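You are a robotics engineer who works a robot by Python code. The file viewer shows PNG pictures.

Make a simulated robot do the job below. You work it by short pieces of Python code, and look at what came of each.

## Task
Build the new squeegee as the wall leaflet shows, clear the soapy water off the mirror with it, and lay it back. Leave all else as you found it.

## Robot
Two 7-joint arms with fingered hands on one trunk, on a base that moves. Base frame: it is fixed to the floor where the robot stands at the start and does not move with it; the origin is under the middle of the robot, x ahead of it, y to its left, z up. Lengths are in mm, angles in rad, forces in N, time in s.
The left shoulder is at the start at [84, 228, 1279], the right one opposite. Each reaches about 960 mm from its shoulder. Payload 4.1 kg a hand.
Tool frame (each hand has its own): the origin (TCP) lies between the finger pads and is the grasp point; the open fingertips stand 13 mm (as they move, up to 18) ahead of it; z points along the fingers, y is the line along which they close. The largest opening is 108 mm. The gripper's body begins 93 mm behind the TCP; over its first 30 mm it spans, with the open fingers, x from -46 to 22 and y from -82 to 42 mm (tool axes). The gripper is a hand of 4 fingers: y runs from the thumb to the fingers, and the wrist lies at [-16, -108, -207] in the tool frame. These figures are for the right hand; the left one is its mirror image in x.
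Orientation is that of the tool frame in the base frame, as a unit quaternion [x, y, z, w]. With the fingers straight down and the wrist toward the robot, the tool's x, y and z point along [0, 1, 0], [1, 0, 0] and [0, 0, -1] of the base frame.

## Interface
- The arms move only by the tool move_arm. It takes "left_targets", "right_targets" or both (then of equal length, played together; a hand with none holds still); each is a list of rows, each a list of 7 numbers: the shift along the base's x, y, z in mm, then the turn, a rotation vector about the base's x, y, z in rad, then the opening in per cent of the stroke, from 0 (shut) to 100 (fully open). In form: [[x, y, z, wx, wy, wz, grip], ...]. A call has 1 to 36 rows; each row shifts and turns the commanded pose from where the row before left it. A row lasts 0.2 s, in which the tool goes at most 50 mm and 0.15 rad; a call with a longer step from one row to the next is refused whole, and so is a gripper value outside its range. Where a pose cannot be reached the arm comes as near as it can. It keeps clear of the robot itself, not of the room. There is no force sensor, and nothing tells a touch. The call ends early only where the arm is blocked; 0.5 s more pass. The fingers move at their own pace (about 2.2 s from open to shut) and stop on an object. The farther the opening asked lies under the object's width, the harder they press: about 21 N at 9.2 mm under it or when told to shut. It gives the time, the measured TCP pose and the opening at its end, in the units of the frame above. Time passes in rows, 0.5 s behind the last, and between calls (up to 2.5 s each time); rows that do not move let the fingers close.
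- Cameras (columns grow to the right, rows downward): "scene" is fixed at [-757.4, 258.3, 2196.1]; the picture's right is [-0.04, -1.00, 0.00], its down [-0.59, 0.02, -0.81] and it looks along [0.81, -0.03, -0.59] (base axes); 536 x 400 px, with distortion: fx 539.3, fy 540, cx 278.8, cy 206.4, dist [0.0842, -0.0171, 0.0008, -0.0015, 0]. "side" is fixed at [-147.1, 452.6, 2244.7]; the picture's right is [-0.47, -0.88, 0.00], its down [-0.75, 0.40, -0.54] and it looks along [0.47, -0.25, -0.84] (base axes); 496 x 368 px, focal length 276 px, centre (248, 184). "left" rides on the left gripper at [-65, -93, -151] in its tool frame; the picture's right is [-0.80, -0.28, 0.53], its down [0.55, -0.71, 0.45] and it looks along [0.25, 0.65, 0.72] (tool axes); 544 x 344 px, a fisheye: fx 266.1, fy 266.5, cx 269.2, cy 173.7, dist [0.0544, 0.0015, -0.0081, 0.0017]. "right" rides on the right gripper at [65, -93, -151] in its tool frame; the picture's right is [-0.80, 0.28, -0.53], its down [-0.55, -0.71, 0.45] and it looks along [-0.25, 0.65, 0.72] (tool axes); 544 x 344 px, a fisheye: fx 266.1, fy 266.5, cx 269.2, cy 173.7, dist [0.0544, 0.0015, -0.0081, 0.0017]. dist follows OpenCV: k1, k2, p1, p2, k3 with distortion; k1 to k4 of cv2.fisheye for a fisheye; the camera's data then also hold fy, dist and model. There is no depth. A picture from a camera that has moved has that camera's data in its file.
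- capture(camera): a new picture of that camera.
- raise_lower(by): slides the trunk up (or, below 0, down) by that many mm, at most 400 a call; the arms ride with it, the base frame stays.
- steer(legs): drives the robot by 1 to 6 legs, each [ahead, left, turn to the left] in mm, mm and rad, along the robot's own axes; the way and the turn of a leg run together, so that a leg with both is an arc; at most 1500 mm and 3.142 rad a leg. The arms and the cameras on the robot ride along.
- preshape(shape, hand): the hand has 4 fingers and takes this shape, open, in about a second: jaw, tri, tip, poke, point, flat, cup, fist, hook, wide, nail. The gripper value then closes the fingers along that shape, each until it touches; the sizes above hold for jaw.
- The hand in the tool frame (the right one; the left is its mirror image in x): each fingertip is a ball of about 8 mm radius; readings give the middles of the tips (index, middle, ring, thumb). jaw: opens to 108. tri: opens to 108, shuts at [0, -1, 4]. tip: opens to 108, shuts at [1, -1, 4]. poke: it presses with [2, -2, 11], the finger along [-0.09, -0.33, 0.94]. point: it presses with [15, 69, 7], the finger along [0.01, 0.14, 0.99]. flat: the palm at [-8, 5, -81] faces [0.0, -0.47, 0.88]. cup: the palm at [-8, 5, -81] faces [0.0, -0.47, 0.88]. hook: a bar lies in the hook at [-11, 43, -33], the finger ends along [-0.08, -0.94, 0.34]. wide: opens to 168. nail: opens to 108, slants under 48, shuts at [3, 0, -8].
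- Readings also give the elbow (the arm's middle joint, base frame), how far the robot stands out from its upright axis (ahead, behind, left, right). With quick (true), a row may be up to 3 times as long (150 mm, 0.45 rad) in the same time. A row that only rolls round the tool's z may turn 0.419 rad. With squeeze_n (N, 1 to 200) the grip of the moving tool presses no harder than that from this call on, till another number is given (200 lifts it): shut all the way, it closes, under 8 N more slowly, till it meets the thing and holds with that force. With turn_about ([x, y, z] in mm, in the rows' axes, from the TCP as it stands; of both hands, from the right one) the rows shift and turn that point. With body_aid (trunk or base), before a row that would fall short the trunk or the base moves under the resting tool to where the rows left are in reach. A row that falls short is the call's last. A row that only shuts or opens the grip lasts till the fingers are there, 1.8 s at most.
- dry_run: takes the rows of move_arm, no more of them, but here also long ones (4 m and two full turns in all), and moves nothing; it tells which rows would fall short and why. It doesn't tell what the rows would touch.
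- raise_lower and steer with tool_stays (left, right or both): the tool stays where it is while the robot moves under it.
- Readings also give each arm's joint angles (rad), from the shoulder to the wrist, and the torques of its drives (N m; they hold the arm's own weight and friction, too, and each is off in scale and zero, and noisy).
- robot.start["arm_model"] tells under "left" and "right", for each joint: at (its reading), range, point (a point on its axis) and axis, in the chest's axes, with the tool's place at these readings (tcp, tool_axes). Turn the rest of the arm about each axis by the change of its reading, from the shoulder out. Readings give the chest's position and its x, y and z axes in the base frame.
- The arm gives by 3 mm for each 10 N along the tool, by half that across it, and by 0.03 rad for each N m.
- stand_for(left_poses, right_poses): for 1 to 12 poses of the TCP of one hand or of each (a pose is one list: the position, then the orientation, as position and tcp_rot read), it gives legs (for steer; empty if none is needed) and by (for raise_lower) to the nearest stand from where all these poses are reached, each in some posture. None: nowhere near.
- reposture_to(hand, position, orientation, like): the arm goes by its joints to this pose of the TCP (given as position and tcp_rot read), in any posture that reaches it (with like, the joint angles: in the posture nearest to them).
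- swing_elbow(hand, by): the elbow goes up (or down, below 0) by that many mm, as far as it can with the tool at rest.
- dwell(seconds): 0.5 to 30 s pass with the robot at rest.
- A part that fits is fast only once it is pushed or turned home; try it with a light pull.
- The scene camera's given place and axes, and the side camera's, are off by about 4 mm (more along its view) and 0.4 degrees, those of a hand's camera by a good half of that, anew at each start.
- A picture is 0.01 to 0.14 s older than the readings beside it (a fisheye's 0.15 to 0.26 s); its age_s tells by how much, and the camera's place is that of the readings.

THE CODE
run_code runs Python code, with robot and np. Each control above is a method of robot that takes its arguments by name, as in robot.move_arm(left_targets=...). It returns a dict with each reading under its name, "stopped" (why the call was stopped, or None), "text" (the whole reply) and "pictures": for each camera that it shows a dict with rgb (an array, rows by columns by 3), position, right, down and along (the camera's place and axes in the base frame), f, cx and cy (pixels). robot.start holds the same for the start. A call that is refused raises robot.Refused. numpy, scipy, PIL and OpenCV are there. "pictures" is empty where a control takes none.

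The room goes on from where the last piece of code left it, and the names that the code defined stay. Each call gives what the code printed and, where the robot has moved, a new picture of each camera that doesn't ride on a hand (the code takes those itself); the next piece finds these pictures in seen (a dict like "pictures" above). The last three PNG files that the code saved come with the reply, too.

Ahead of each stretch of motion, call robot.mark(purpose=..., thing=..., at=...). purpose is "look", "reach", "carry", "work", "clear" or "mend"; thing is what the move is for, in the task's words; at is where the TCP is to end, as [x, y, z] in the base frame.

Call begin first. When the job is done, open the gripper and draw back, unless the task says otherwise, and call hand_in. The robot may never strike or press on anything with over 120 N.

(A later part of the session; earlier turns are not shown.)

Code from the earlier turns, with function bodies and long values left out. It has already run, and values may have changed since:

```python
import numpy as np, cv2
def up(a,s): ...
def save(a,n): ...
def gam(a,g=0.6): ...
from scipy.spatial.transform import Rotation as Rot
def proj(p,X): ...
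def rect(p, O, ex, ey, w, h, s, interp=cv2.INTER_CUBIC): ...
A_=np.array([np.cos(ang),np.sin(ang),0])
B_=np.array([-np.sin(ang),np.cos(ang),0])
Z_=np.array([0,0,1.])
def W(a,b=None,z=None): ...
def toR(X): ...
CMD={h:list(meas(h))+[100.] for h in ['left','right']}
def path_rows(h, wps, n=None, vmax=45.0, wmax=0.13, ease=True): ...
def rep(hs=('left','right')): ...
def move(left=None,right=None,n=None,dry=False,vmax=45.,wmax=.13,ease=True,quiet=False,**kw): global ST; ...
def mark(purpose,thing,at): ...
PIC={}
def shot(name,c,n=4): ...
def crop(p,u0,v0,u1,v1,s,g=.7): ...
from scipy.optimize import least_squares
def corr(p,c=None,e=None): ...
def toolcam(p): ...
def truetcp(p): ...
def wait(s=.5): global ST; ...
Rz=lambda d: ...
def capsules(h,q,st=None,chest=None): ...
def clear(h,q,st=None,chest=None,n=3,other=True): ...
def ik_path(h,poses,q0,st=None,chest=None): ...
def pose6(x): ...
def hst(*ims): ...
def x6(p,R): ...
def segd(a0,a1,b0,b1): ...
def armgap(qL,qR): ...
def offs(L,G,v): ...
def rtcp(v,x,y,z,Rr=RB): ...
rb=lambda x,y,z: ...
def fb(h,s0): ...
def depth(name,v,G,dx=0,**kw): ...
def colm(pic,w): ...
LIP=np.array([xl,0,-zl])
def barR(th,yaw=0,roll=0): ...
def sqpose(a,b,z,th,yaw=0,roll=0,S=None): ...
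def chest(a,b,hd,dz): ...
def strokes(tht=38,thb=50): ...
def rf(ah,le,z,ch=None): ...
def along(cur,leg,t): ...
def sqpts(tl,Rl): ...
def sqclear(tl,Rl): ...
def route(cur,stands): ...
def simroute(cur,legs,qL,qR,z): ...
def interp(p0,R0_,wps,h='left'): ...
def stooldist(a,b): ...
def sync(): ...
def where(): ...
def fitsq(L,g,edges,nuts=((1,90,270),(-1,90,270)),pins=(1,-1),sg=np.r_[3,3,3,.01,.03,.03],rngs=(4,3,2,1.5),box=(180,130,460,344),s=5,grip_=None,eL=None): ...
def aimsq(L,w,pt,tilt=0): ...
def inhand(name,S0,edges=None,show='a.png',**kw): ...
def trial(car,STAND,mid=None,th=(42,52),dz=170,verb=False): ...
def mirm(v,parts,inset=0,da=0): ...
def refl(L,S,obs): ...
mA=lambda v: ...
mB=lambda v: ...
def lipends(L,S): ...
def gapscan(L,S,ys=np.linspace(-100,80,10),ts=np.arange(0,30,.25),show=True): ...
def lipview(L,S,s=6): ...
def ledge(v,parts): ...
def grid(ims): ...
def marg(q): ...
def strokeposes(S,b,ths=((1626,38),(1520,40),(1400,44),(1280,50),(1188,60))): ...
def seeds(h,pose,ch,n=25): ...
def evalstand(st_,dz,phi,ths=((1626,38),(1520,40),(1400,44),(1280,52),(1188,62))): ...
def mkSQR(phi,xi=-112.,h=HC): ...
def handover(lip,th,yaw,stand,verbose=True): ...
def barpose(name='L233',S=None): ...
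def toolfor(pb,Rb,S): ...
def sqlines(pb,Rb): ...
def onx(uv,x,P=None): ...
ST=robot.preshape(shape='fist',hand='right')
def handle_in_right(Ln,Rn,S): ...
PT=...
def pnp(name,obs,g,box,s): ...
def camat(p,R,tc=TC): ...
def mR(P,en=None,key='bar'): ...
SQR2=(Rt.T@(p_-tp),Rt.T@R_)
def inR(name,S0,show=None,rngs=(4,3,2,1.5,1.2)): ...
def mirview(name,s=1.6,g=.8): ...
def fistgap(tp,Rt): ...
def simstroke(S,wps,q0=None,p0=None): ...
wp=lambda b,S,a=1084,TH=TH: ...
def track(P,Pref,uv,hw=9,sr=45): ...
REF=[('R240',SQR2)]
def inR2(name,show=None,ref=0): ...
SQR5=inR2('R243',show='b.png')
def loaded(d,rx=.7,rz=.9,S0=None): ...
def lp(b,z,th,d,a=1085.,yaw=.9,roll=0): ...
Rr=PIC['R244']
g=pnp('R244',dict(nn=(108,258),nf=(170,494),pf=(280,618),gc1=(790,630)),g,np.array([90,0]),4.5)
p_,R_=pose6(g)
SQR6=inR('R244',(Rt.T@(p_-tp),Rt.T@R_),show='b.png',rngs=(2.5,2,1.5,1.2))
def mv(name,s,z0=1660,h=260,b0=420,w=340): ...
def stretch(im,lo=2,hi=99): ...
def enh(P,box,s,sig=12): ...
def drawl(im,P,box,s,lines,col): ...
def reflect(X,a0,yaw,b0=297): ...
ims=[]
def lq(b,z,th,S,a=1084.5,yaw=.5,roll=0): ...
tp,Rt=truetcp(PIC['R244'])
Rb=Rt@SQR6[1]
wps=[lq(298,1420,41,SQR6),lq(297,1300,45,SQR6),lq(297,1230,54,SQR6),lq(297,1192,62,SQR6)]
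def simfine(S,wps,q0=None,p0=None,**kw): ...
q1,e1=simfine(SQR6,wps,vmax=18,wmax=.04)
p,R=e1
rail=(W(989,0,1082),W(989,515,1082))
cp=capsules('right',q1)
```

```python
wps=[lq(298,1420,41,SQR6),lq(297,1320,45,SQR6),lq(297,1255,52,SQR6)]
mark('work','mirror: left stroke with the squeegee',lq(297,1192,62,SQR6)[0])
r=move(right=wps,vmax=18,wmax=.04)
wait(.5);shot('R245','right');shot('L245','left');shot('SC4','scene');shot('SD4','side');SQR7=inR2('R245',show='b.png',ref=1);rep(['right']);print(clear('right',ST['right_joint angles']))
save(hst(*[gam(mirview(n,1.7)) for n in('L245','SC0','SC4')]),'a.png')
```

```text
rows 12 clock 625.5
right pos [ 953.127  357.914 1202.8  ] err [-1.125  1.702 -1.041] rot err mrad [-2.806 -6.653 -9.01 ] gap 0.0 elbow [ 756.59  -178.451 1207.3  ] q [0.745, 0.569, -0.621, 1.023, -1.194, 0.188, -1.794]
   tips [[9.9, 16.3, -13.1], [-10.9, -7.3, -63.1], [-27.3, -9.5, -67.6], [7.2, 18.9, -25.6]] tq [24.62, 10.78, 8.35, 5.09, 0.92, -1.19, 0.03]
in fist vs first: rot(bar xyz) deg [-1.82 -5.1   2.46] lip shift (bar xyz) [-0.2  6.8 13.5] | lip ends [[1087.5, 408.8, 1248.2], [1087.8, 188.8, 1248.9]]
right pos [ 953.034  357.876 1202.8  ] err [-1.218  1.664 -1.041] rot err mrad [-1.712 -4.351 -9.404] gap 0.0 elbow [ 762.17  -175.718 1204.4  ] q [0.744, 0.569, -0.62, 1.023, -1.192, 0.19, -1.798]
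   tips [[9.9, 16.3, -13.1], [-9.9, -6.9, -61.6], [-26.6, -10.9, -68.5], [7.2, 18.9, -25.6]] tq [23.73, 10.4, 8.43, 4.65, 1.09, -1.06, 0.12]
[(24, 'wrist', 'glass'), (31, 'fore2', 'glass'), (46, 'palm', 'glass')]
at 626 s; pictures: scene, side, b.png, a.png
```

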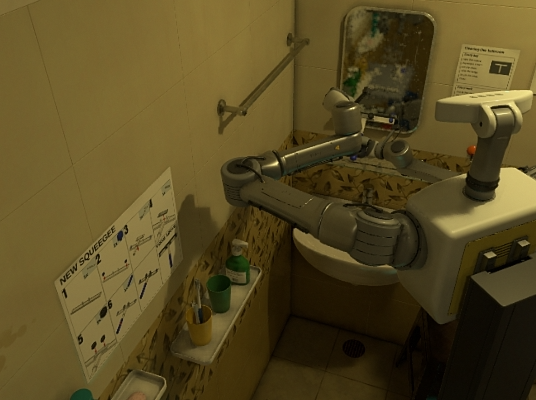

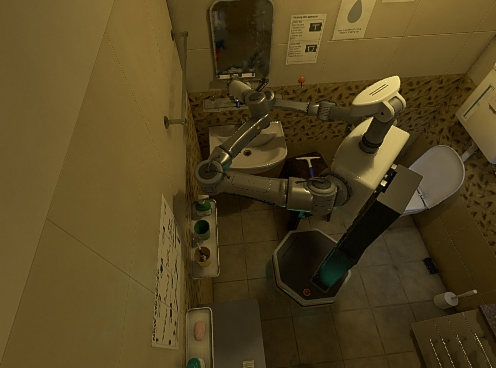

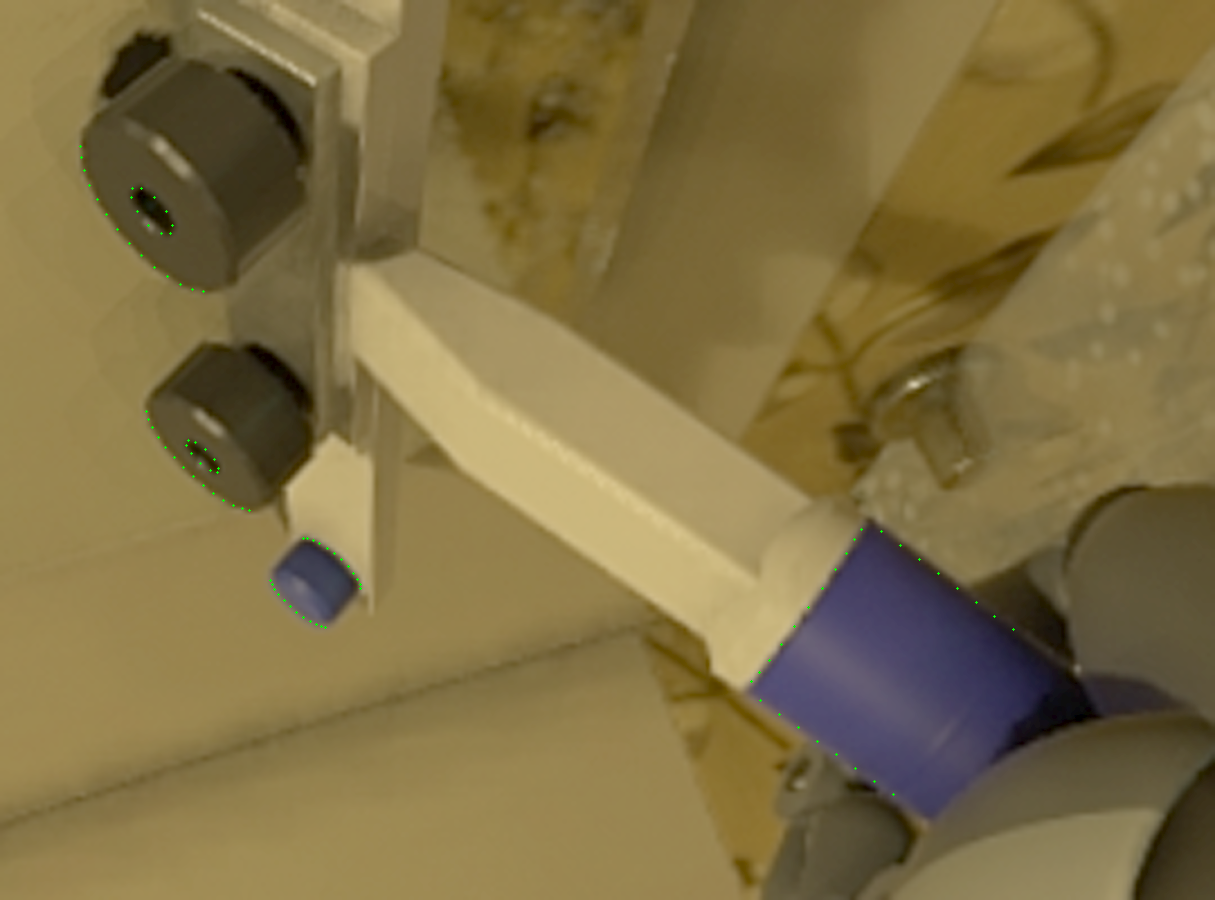

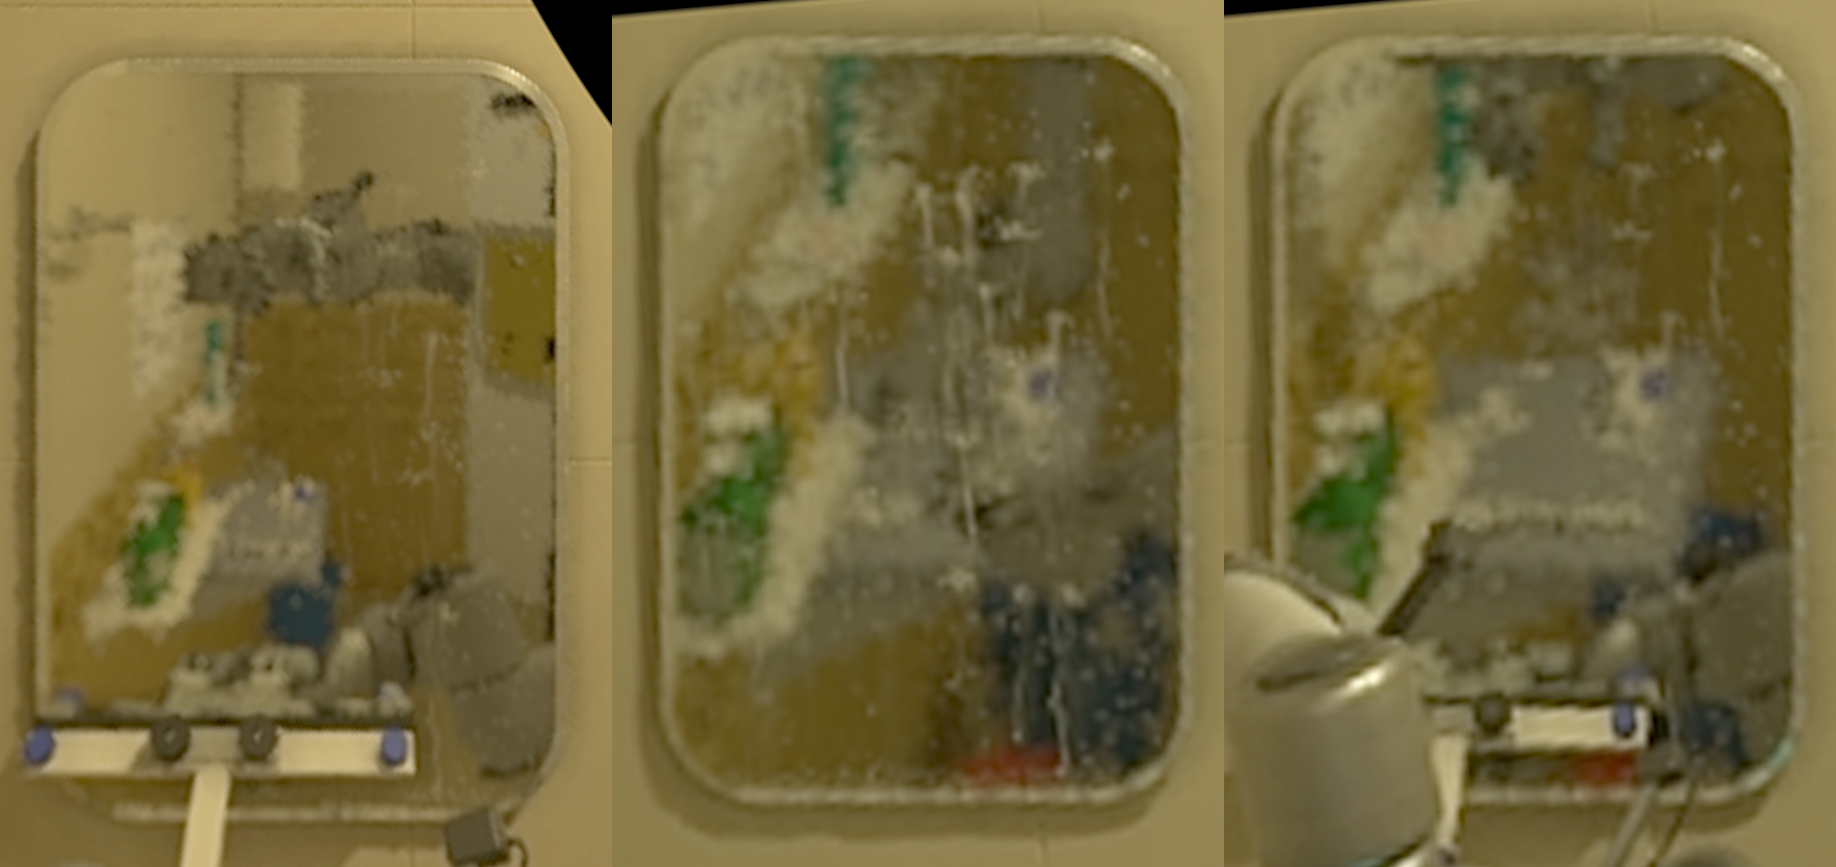

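```python
wps=[lq(297,1222,56,SQR6,a=1088,yaw=1.2),lq(297,1191,63,SQR6,a=1088,yaw=1.2)]
q1,e1=simfine(SQR6,wps,vmax=14,wmax=.04)
r=move(right=wps,vmax=14,wmax=.04)
wait(.5);shot('R246','right');shot('L246','left');shot('SC5','scene');SQR8=inR2('R246',show='b.png',ref=1);rep(['right']);print(clear('right',ST['right_joint angles']))
save(stretch(mv('L246',3.6,z0=1660,h=500).astype(float)),'a.png')
```

```text
0 [1085.  297. 1248.] [ 0.73  0.55 -0.58  1.   -1.17  0.23 -1.84] 0.000 [(19, 'wrist', 'glass'), (26, 'fore2', 'glass')] (39, 'glass') 331
3 [1088.  297. 1211.] [ 0.71  0.51 -0.56  0.96 -1.12  0.28 -1.84] 0.000 [(16, 'wrist', 'glass'), (18, 'palm', 'glass')] (20, 'glass') 346
4 [1088.  297. 1202.] [ 0.71  0.52 -0.57  0.96 -1.12  0.28 -1.81] 0.000 [(16, 'palm', 'glass'), (16, 'wrist', 'glass')] (17, 'glass') 347
5 [1088.  297. 1195.] [ 0.71  0.52 -0.58  0.96 -1.11  0.28 -1.78] 0.000 [(14, 'palm', 'glass'), (16, 'wrist', 'glass')] (15, 'glass') 348
6 [1088.  297. 1191.] [ 0.71  0.52 -0.58  0.96 -1.11  0.28 -1.77] 0.000 [(14, 'palm', 'glass'), (17, 'wrist', 'glass')] (13, 'glass') 348
rows 7 clock 628.8
right pos [ 948.303  355.71  1166.8  ] err [-1.359  1.247  1.266] rot err mrad [2.493 6.193 3.481] gap 0.0 elbow [ 749.888 -175.048 1192.5  ] q [0.71, 0.532, -0.597, 0.981, -1.114, 0.278, -1.745]
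   tips [[9.9, 16.3, -13.1], [-10.6, -6.2, -63.7], [-26.6, -11.1, -68.2], [7.8, 19.1, -25.7]] tq [25.13, 8.14, 7.18, 6.6, 0.61, -0.47, -0.24]
track res [-0.2 -0.2 -3.3 -0.8  1.7  0.6  0.4  0.6]
in fist vs first: rot(bar xyz) deg [-5.99 -2.83  2.05] lip shift (bar xyz) [ 0.1 12.9 -1.9] | lip ends [[1095.7, 415.8, 1164.7], [1094.8, 196.2, 1178.7]]
right pos [ 947.318  355.737 1167.   ] err [-2.343  1.274  1.466] rot err mrad [2.493 6.193 3.481] gap 0.0 elbow [ 748.153 -176.088 1190.3  ] q [0.712, 0.532, -0.595, 0.979, -1.114, 0.278, -1.747]
   tips [[9.1, 14.7, -13.3], [-10.6, -6.2, -63.7], [-27.1, -11.3, -68.1], [7.9, 19.3, -26.5]] tq [24.97, 8.3, 6.92, 6.76, 0.57, -0.54, -0.25]
[(19, 'wrist', 'glass'), (20, 'palm', 'glass'), (24, 'fore2', 'glass')]
at 630 s; pictures: scene, side, b.png, a.png
```

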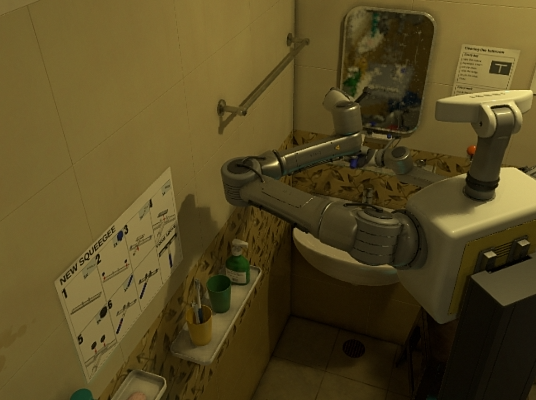

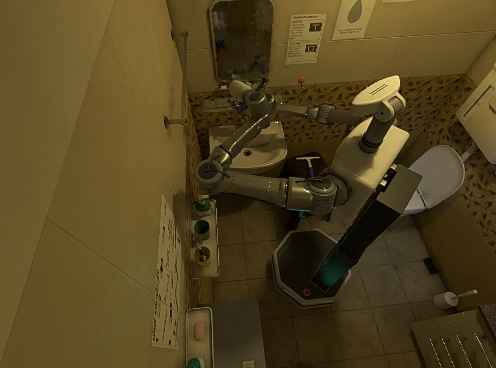

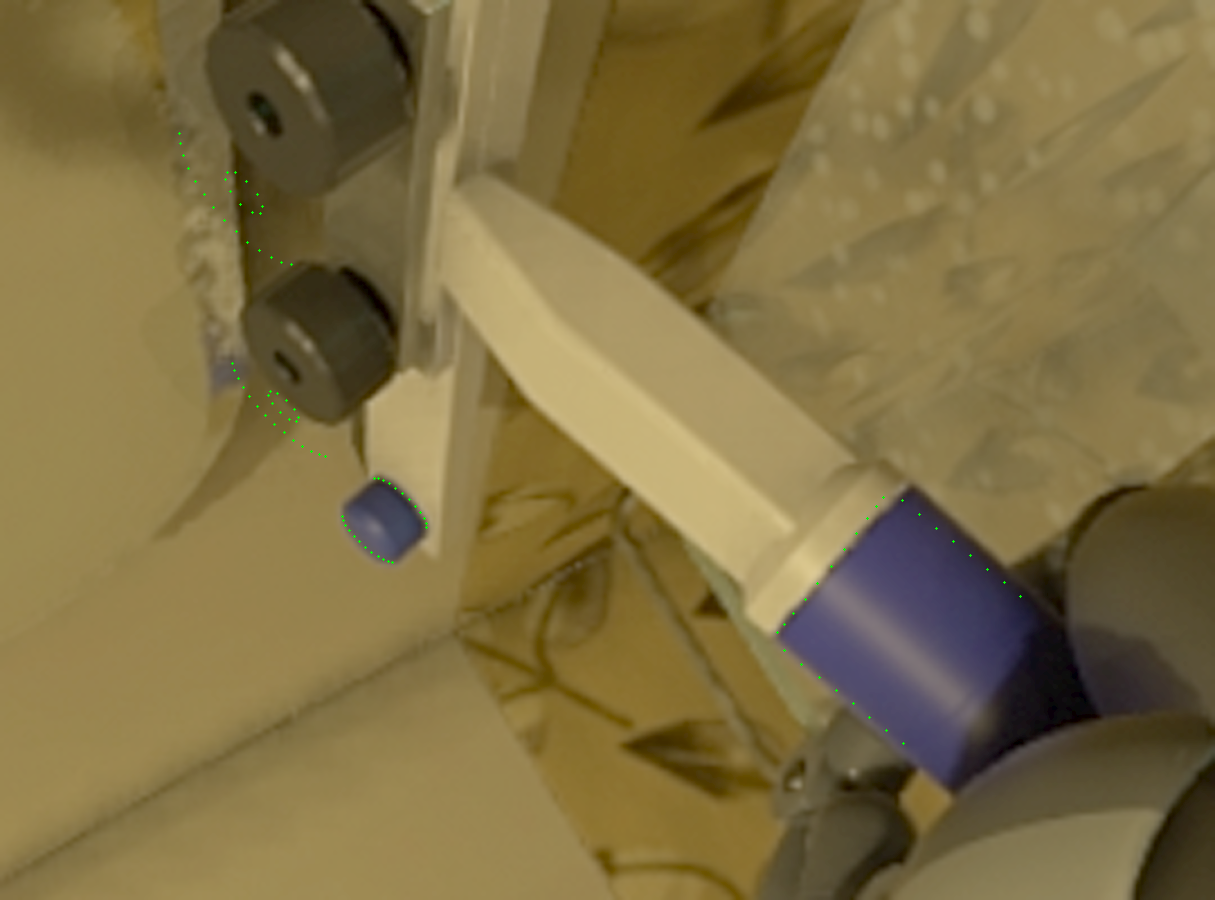

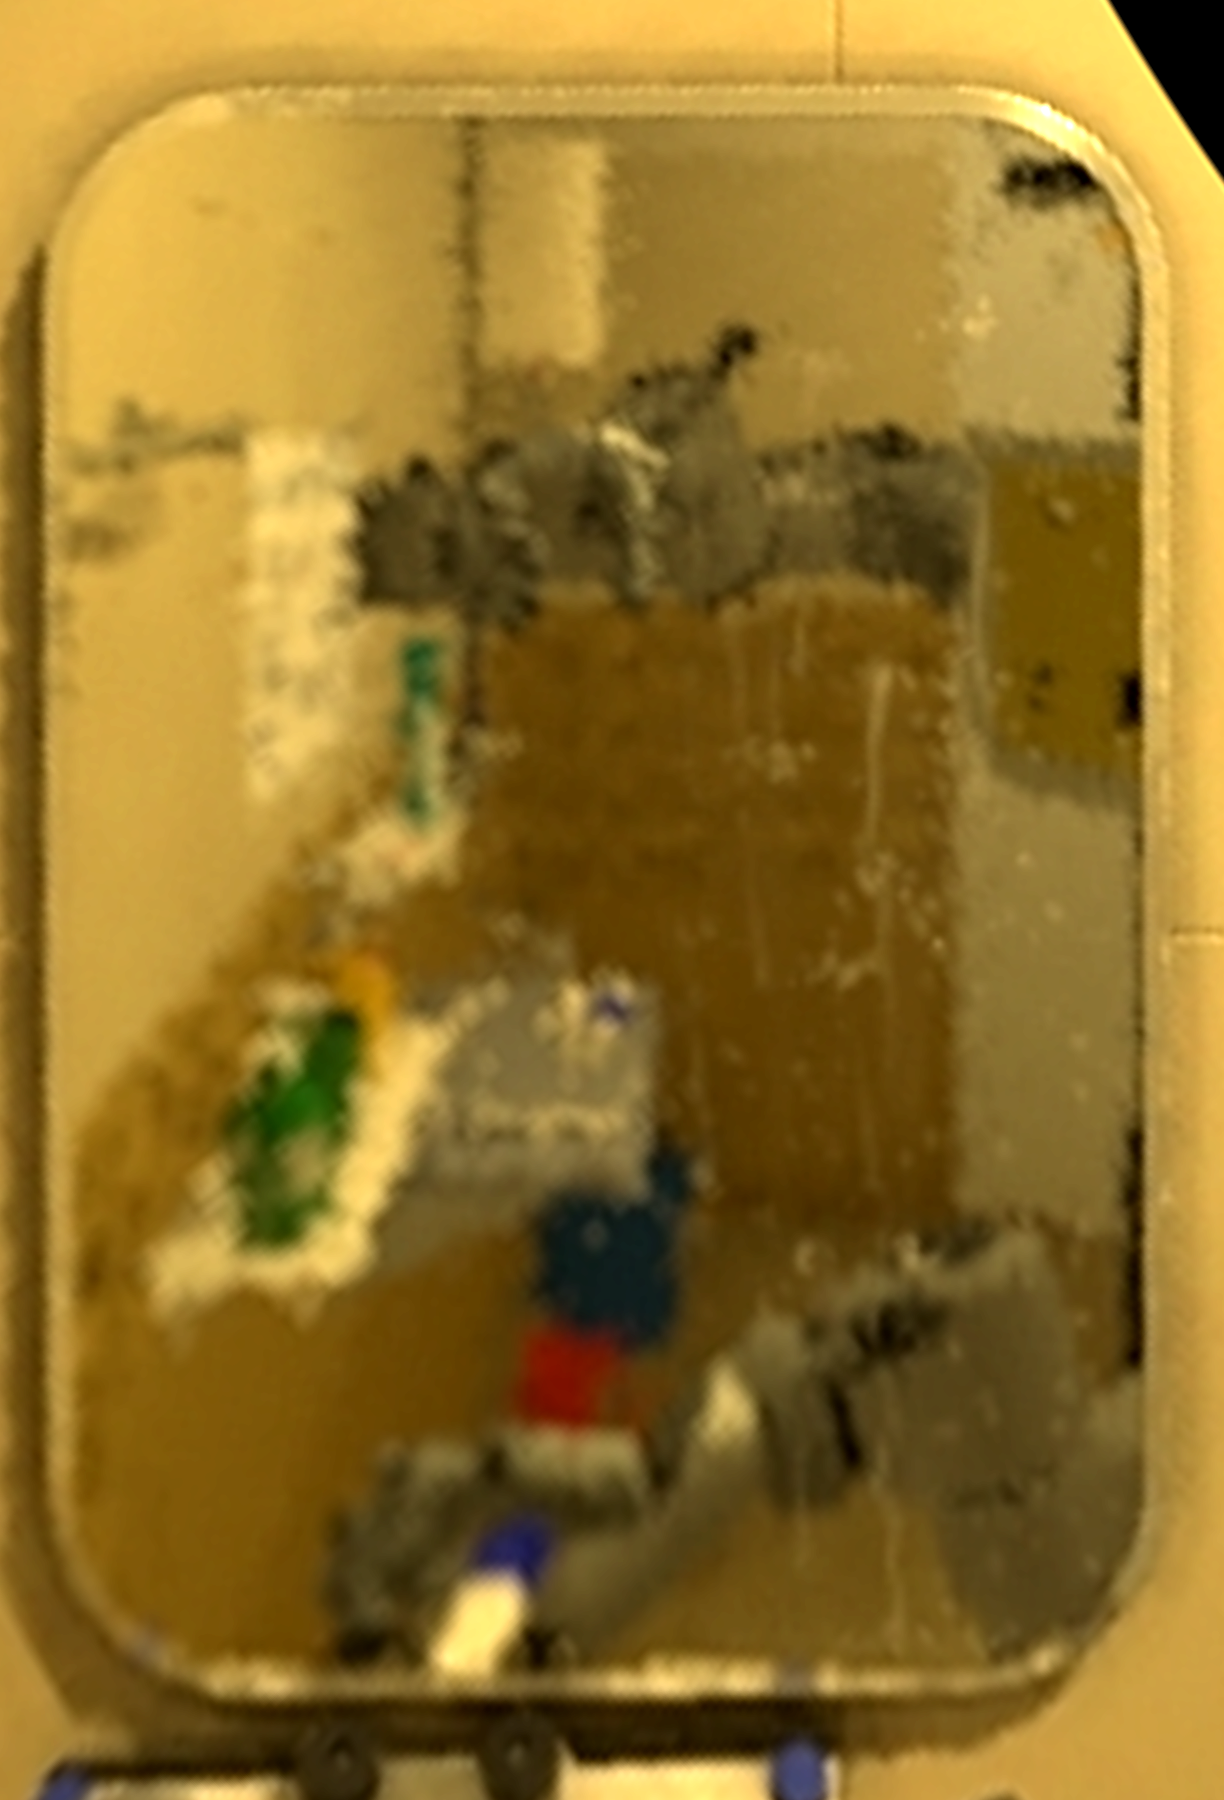

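```python
Rr=PIC['R246'];tp,Rt=truetcp(Rr);g=x6(tp+Rt@SQR2[0],Rt@SQR2[1])
g=pnp('R246',dict(nn=(262,115),nf=(287,368),pf=(372,528),gc1=(845,560)),g,np.array([90,0]),4.5)
p_,R_=pose6(g);SQR8=inR('R246',(Rt.T@(p_-tp),Rt.T@R_),show='b.png',rngs=(2.5,2,1.5,1.2));REF.append(('R246',SQR8))
# yaw of the wall against the right camera, from the tile joints' vanishing direction
P=PIC['R245'];save(up(gam(P['rgb']),2.5),'a.png')
```

```text
pnp res [-0.2  0.3  0.3 -0.6 -0.2  0.3  0.1  0. ]
in fist vs first: rot(bar xyz) deg [-2.91  2.03  2.79] lip shift (bar xyz) [-1.3  7.  -6.7] | lip ends [[1092.3, 410.2, 1164.7], [1098.8, 190.3, 1168.4]]
at 630 s; pictures: b.png, a.png
```

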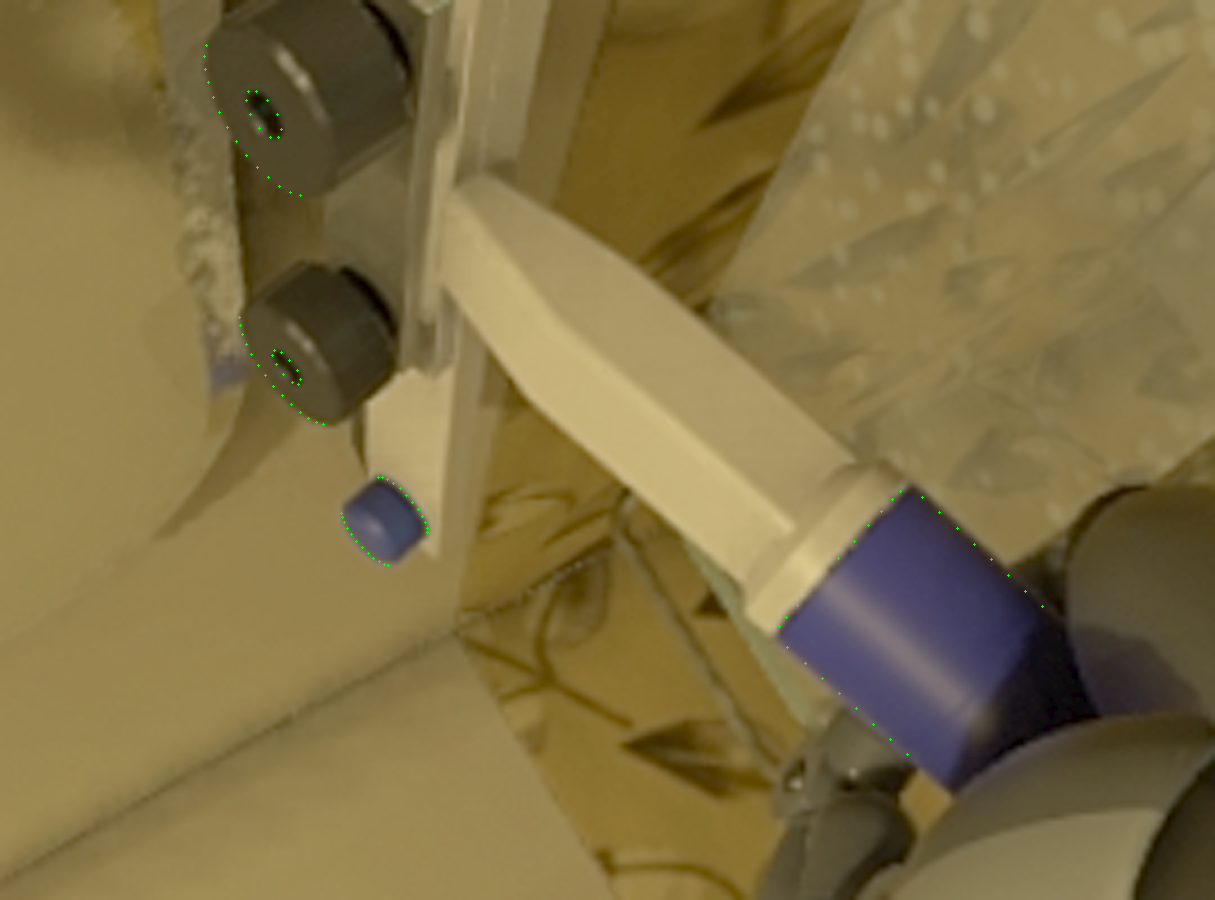

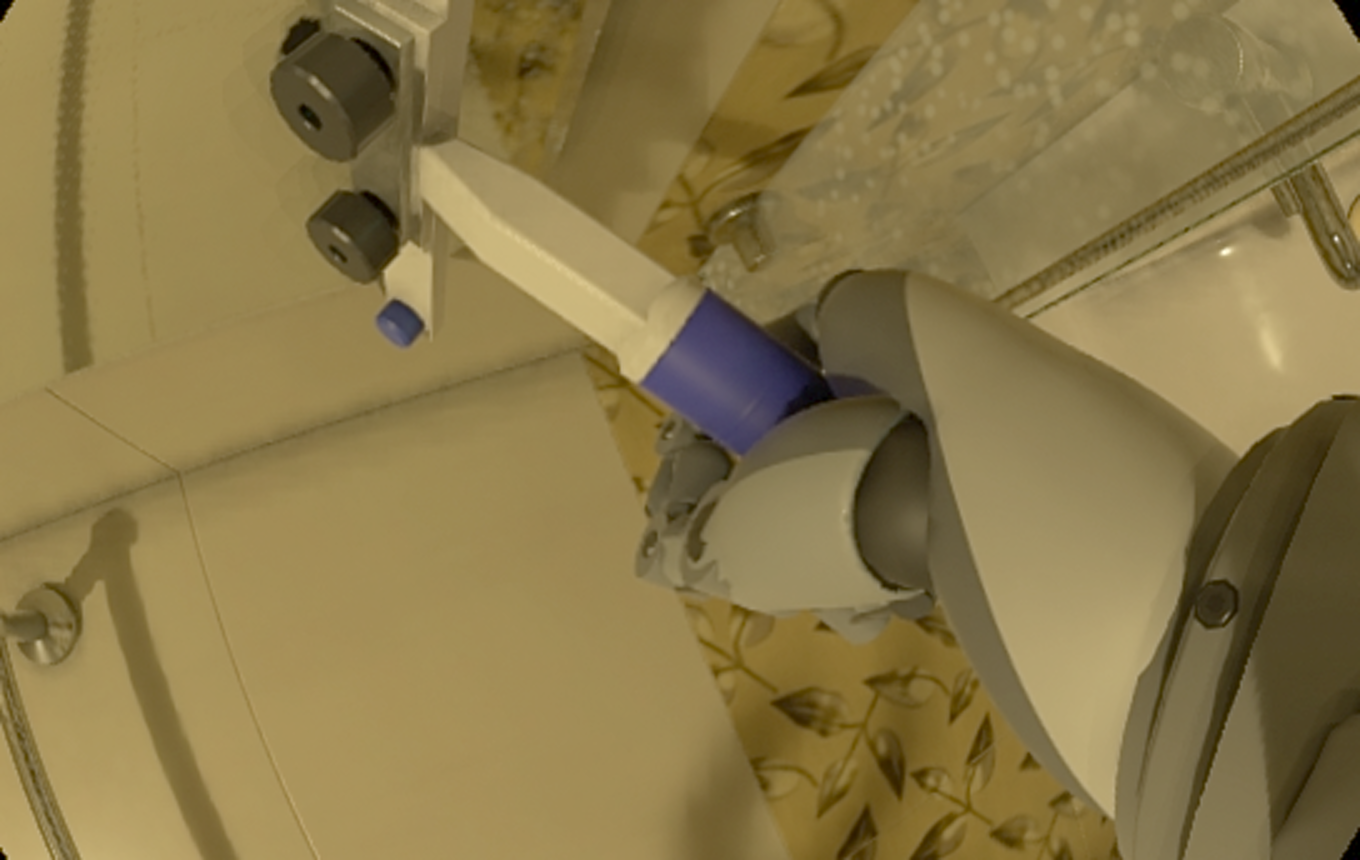

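```python
def rotS(S0,d,rx=0,rz=0):
    piv=np.array([-129,0,4.5]);R=S0[1]@Rot.from_rotvec(np.radians([rx,-d,rz])).as_matrix();return S0[0]+S0[1]@piv-R@piv,R
SU=rotS(SQR8,1.)
p0,R0=CMD['right'][:2]
wps=[(p0-32*A_,R0,0),lq(280,1230,62,SU,a=1045),lq(210,1560,46,SU,a=1052,yaw=1),lq(205,1612,44,SU,a=1071,yaw=1)]
q1,e1=simfine(SU,wps,vmax=42,wmax=.08)
SL=rotS(SQR8,9.5)
print('stroke');q2,e2=simfine(SL,[lq(205,1626,40,SL,yaw=1),lq(205,1420,41,SL,yaw=1),lq(205,1320,45,SL,yaw=1,a=1086.5),lq(205,1255,52,SL,yaw=1,a=1087.5),lq(205,1222,56,SL,yaw=1,a=1088),lq(205,1194,62,SL,yaw=1,a=1088)],q1,e1,vmax=18,wmax=.04)
```

```text
0 [1079.  298. 1167.] [ 0.7   0.54 -0.63  1.02 -1.14  0.24 -1.7 ] 0.000 [(26, 'palm', 'glass'), (28, 'wrist', 'glass')] (20, 'glass') 341
3 [1046.  277. 1244.] [ 0.83  0.8  -1.    1.27 -1.25 -0.07 -1.38] 0.000 [(58, 'wrist', 'glass'), (65, 'fore2', 'glass')] (80, 'glass') 305
6 [1050.  248. 1381.] [ 1.17  1.08 -1.4   1.51 -0.91 -0.25 -1.44] 0.000 [(120, 'wrist', 'mirror'), (125, 'fore2', 'mirror')] (114, 'mirror') 253
9 [1053.  219. 1517.] [ 1.42  1.26 -1.54  1.62 -0.76 -0.2  -1.52] 0.000 [(112, 'palm', 'mirror'), (119, 'wrist', 'mirror')] (101, 'mirror') 235
10 [1054.  210. 1562.] [ 1.5   1.3  -1.57  1.62 -0.73 -0.16 -1.54] 0.000 [(107, 'palm', 'mirror'), (116, 'wrist', 'fwall')] (97, 'mirror') 241
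11 [1066.  207. 1595.] [ 1.52  1.31 -1.53  1.57 -0.73 -0.08 -1.55] 0.000 [(93, 'palm', 'mirror'), (101, 'wrist', 'fwall')] (82, 'mirror') 254
12 [1072.  205. 1612.] [ 1.53  1.31 -1.51  1.54 -0.73 -0.05 -1.56] 0.001 [(86, 'palm', 'mirror'), (94, 'wrist', 'fwall')] (75, 'mirror') 262
stroke
0 [1062.  205. 1627.] [ 1.52  1.31 -1.49  1.52 -0.72 -0.02 -1.56] 0.000 [(82, 'palm', 'mirror'), (91, 'wrist', 'fwall')] (71, 'mirror') 266
3 [1086.  205. 1605.] [ 1.42  1.28 -1.38  1.47 -0.7   0.03 -1.58] 0.001 [(65, 'palm', 'mirror'), (77, 'wrist', 'fwall')] (54, 'mirror') 279
6 [1086.  205. 1552.] [ 1.25  1.24 -1.26  1.48 -0.73 -0.   -1.64] 0.000 [(66, 'palm', 'mirror'), (81, 'wrist', 'fwall')] (55, 'mirror') 279
9 [1086.  205. 1498.] [ 1.09  1.18 -1.13  1.48 -0.78 -0.02 -1.7 ] 0.000 [(66, 'palm', 'mirror'), (84, 'palm', 'fwall')] (55, 'mirror') 287
12 [1086.  205. 1445.] [ 0.92  1.1  -0.98  1.45 -0.84 -0.   -1.78] 0.000 [(67, 'palm', 'mirror'), (85, 'palm', 'fwall')] (56, 'mirror') 303
15 [1087.  205. 1389.] [ 0.78  0.99 -0.84  1.4  -0.88  0.04 -1.87] 0.000 [(69, 'palm', 'mirror'), (87, 'palm', 'fwall')] (58, 'mirror') 324
18 [1088.  205. 1332.] [ 0.67  0.87 -0.72  1.34 -0.9   0.09 -1.97] 0.000 [(58, 'wrist', 'glass'), (64, 'fore2', 'glass')] (60, 'mirror') 350
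21 [1089.  205. 1270.] [ 0.6   0.79 -0.66  1.29 -0.87  0.13 -2.  ] 0.001 [(28, 'wrist', 'glass'), (34, 'fore2', 'glass')] (54, 'glass') 374
24 [1090.  205. 1217.] [ 0.56  0.74 -0.65  1.25 -0.84  0.17 -1.99] 0.000 [(21, 'palm', 'glass'), (25, 'wrist', 'glass')] (24, 'glass') 393
25 [1090.  205. 1207.] [ 0.56  0.74 -0.67  1.25 -0.82  0.17 -1.97] 0.000 [(18, 'palm', 'glass'), (26, 'wrist', 'glass')] (21, 'glass') 395
26 [1090.  205. 1198.] [ 0.56  0.74 -0.68  1.25 -0.81  0.17 -1.94] 0.000 [(16, 'palm', 'glass'), (28, 'wrist', 'glass')] (17, 'glass') 397
27 [1089.  205. 1194.] [ 0.56  0.74 -0.68  1.25 -0.8   0.17 -1.93] 0.000 [(15, 'palm', 'glass'), (28, 'wrist', 'glass')] (16, 'glass') 397
at 630 s; pictures: none, as the robot has not moved
```

```python
mark('reach','mirror: top right, with the squeegee',lq(205,1626,40,SL,yaw=1)[0])
r=move(right=wps,vmax=42,wmax=.08)
wait(.5);shot('R247','right');shot('L247','left');SQR9=inR2('R247',show='b.png',ref=2);print(clear('right',ST['right_joint angles']))
save(stretch(mv('L247',3,z0=1660,h=500).astype(float)),'a.png')
```

```text
rows 13 clock 633.4
right pos [ 944.489  263.931 1544.9  ] err [1.061 1.037 0.128] rot err mrad [1.631 4.761 0.183] gap 0.0 elbow [ 830.882 -294.929 1527.2  ] q [1.553, 1.318, -1.529, 1.553, -0.703, -0.056, -1.569]
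   tips [[9.1, 14.7, -13.3], [-10.1, -8.1, -61.5], [-27.1, -11.3, -68.1], [7.9, 19.3, -26.5]] tq [23.06, 6.66, 11.01, -1.99, 0.63, -1.4, -0.18]
track res [-0.2 20.1  1.5 -5.  -1.6  0.2  0.2 -0.5]
in fist vs first: rot(bar xyz) deg [0.16 5.05 2.68] lip shift (bar xyz) [ -2.2   4.8 -10.3] | lip ends [[1070.6, 315.5, 1610.2], [1083.5, 96.0, 1600.8]]
[(89, 'palm', 'mirror'), (98, 'wrist', 'fwall'), (104, 'fore2', 'fwall')]
at 634 s; pictures: scene, side, b.png, a.png
```

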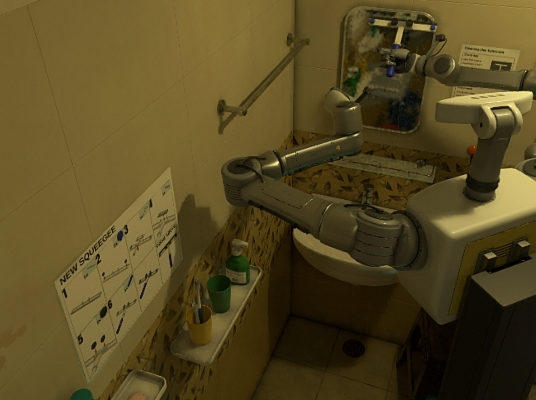

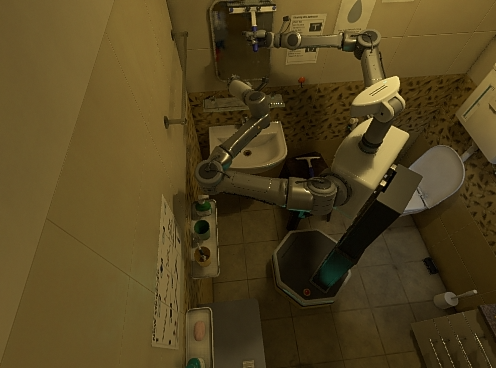

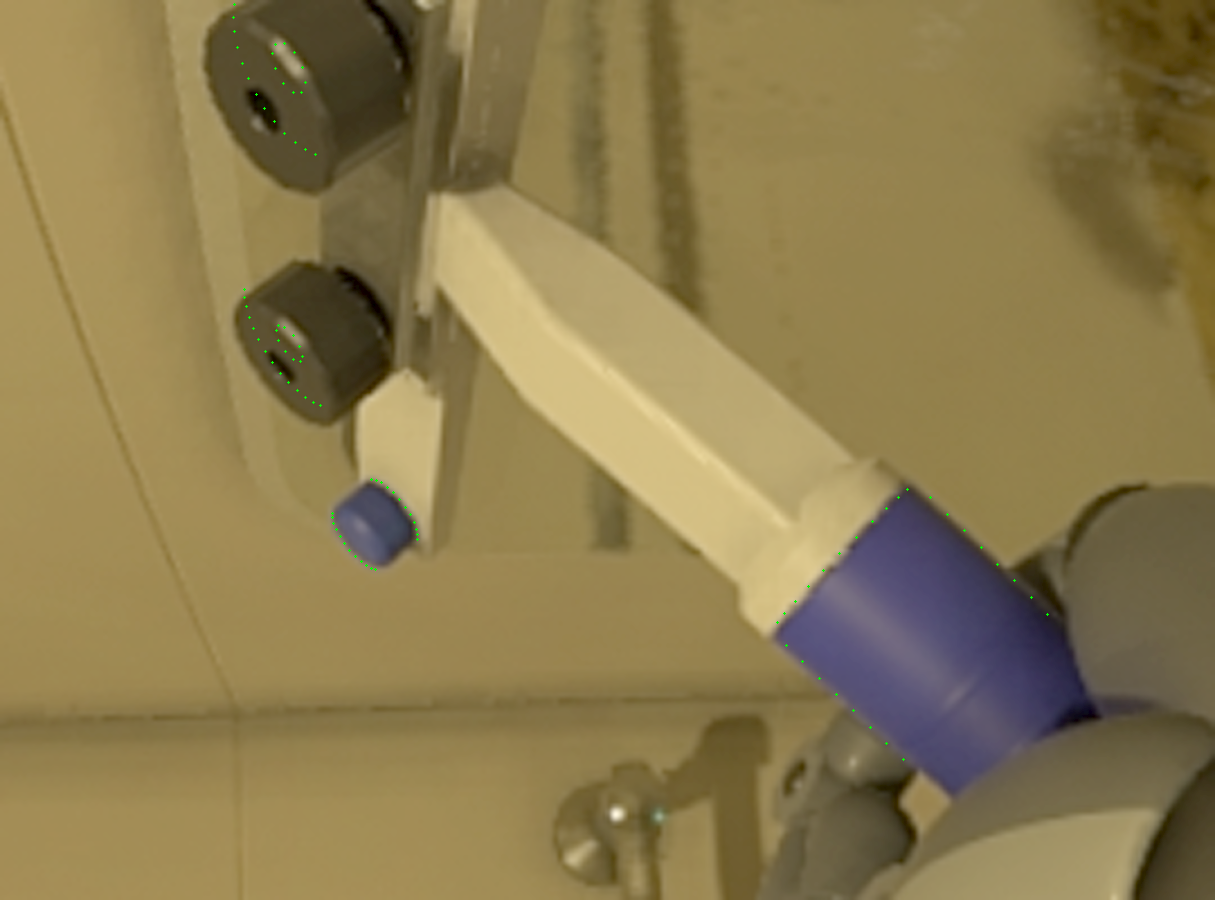

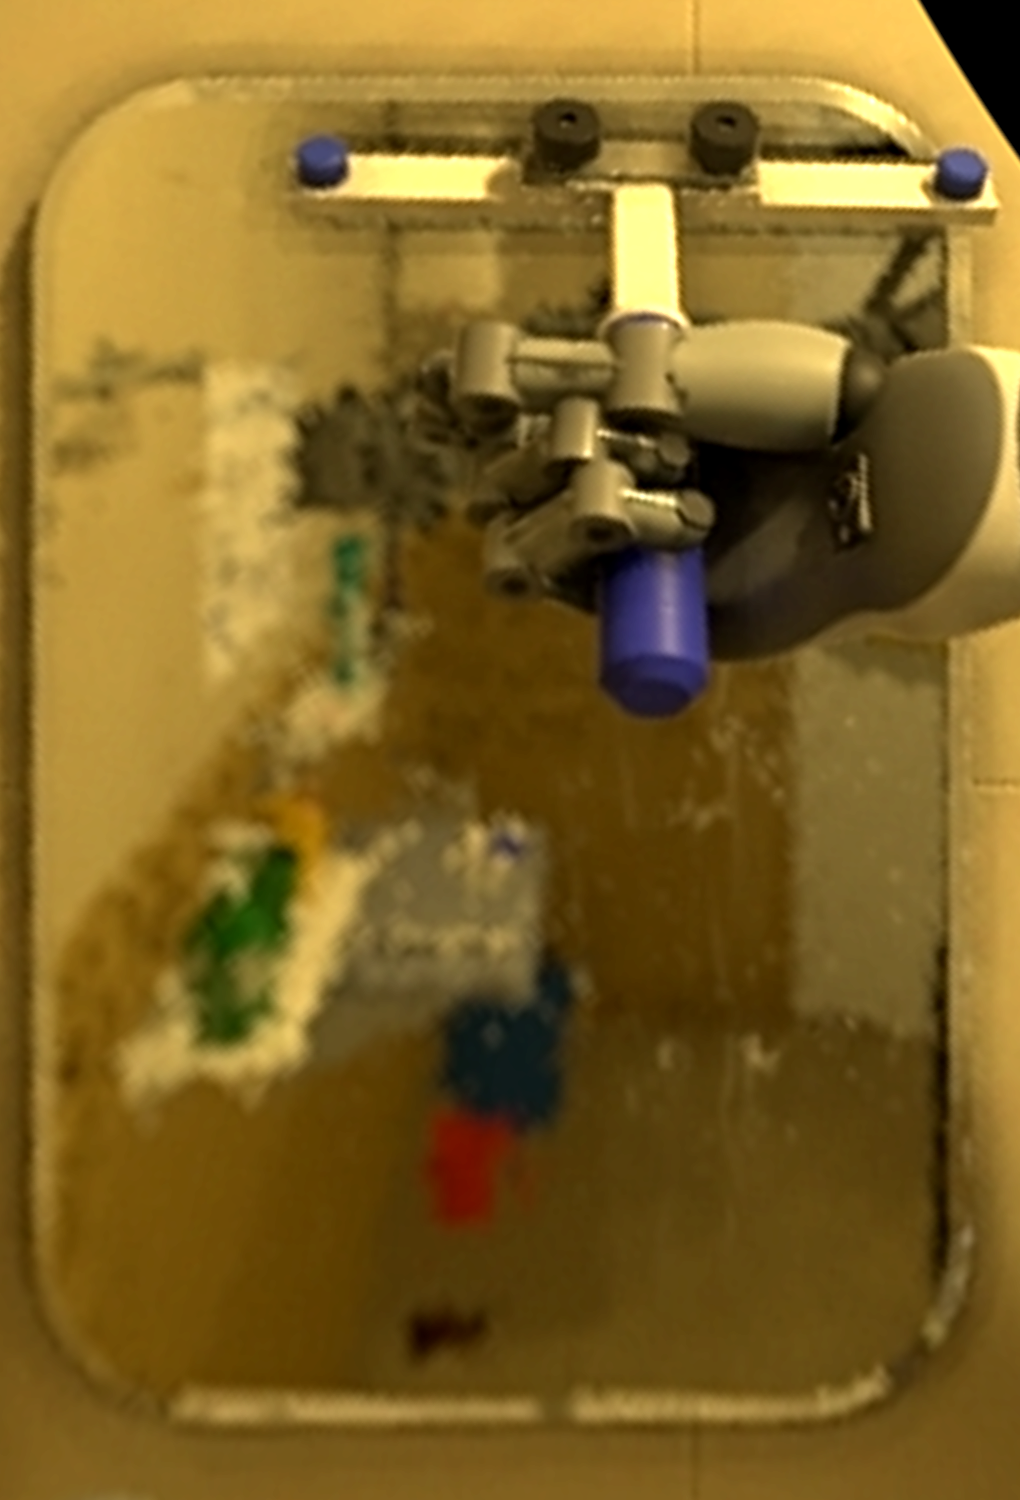

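```python
def inR2(name,show=None,ref=0,S1=None):
    P=PIC[name];tc=toolcam(P);rgb=cv2.GaussianBlur(P['rgb'].astype(np.float32),(0,0),.7);g=rgb.mean(2)
    reg=np.zeros(g.shape,bool);reg[:135,90:190]=True
    bl=(rgb[...,2]>rgb[...,0]*1.0)
    dark=(g<np.median(g[reg])*.55)&reg&~cv2.dilate(bl.astype(np.uint8),np.ones((5,5))).astype(bool)
    dark=cv2.morphologyEx(dark.astype(np.uint8),cv2.MORPH_OPEN,cv2.getStructuringElement(cv2.MORPH_ELLIPSE,(9,9)))
    inner=cv2.erode(dark,np.ones((5,5)));resp=(cv2.GaussianBlur(g,(0,0),4)-g)/cv2.GaussianBlur(g,(0,0),4)
    n,lab,stt,cen=cv2.connectedComponentsWithStats(dark);ids=sorted(range(1,n),key=lambda i:-stt[i,4])[:2];ids.sort(key=lambda i:cen[i][1]);obs={}
    for k,i in zip(('nn','nf'),ids):
        yy,xx=np.mgrid[:g.shape[0],:g.shape[1]];m=(lab==i)&(inner>0)&((xx-cen[i][0])-(yy-cen[i][1])<0)
        y,x=np.unravel_index(np.where(m,resp,-9).argmax(),g.shape);obs[k]=(x,y)
    n,lab,stt,cen=cv2.connectedComponentsWithStats((bl&(np.arange(g.shape[1])<200)[None]&(np.arange(g.shape[0])>90)[:,None]&(np.arange(g.shape[0])<170)[:,None]).astype(np.uint8));i=1+stt[1:,4].argmax();obs['pm']=cen[i]
    PT['pm']=(0,99.43,5.);S0=SQR8;X=np.array([PT[k] for k in obs]);uv=np.array(list(obs.values()),float);piv=np.array([-129,0,4.5])
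    def mk(x):
        R=S0[1]@Rot.from_rotvec(x[3:]).as_matrix();return S0[0]+S0[1]@(piv+x[:3])-R@piv,R
    def f(x):
        p,R=mk(x);return np.r_[(proj(tc,p+X@R.T)-uv).ravel(),x/np.r_[4,1,1,.2,.2,.2]]
    r=least_squares(f,np.zeros(6),x_scale=[1,1,1,.01,.01,.01],loss='soft_l1')
    if np.abs(r.fun[:6]).max()>1.5: print('track res',r.fun[:6].round(1),obs)
    return inR(name,mk(r.x),show=show,rngs=(3,2.5,2,1.5,1.2))
for nm in('R240','R243','R244','R245','R246'): inR2(nm)
SQR9=inR2('R247',show='b.png')
```

```text
in fist vs first: rot(bar xyz) deg [0.59 0.55 1.03] lip shift (bar xyz) [ 3.5  6.1 -3.1] | lip ends [[933.9, 407.7, 1473.3], [978.0, 192.5, 1462.7]]
in fist vs first: rot(bar xyz) deg [ 1.24 -2.39  1.91] lip shift (bar xyz) [3.5 8.6 5.1] | lip ends [[1085.8, 413.5, 1628.0], [1093.1, 193.7, 1629.9]]
track res [  0.6   0.  -20.2   0.2   0.6  -0.2] {'nn': (np.int64(112), np.int64(55)), 'nf': (np.int64(148), np.int64(108)), 'pm': array([154.188, 134.659])}
in fist vs first: rot(bar xyz) deg [-1.71 -7.8   2.42] lip shift (bar xyz) [-0.3  7.1 21.3] | lip ends [[1084.2, 411.5, 1456.2], [1084.4, 191.8, 1466.3]]
track res [  0.9   1.2 -15.9  -5.9   0.2   0.3] {'nn': (np.int64(121), np.int64(44)), 'nf': (np.int64(150), np.int64(106)), 'pm': array([159.348, 128.783])}
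in fist vs first: rot(bar xyz) deg [-1.81 -5.09  2.46] lip shift (bar xyz) [-0.2  6.8 13.5] | lip ends [[1087.5, 408.8, 1248.2], [1087.8, 188.8, 1248.9]]
track res [-0.1 -0.1  0.   0.  -6.8  0.1] {'nn': (np.int64(173), np.int64(67)), 'pm': array([175.05 , 115.447])}
in fist vs first: rot(bar xyz) deg [-8.05 -4.29 -8.08] lip shift (bar xyz) [-29.6 -24.7  15.7] | lip ends [[1081.5, 376.2, 1173.2], [1041.4, 160.0, 1180.5]]
in fist vs first: rot(bar xyz) deg [-2.01  1.93  2.59] lip shift (bar xyz) [-1.   6.8 -6.2] | lip ends [[1071.6, 317.3, 1611.1], [1078.1, 97.4, 1607.5]]
at 634 s; pictures: b.png
```

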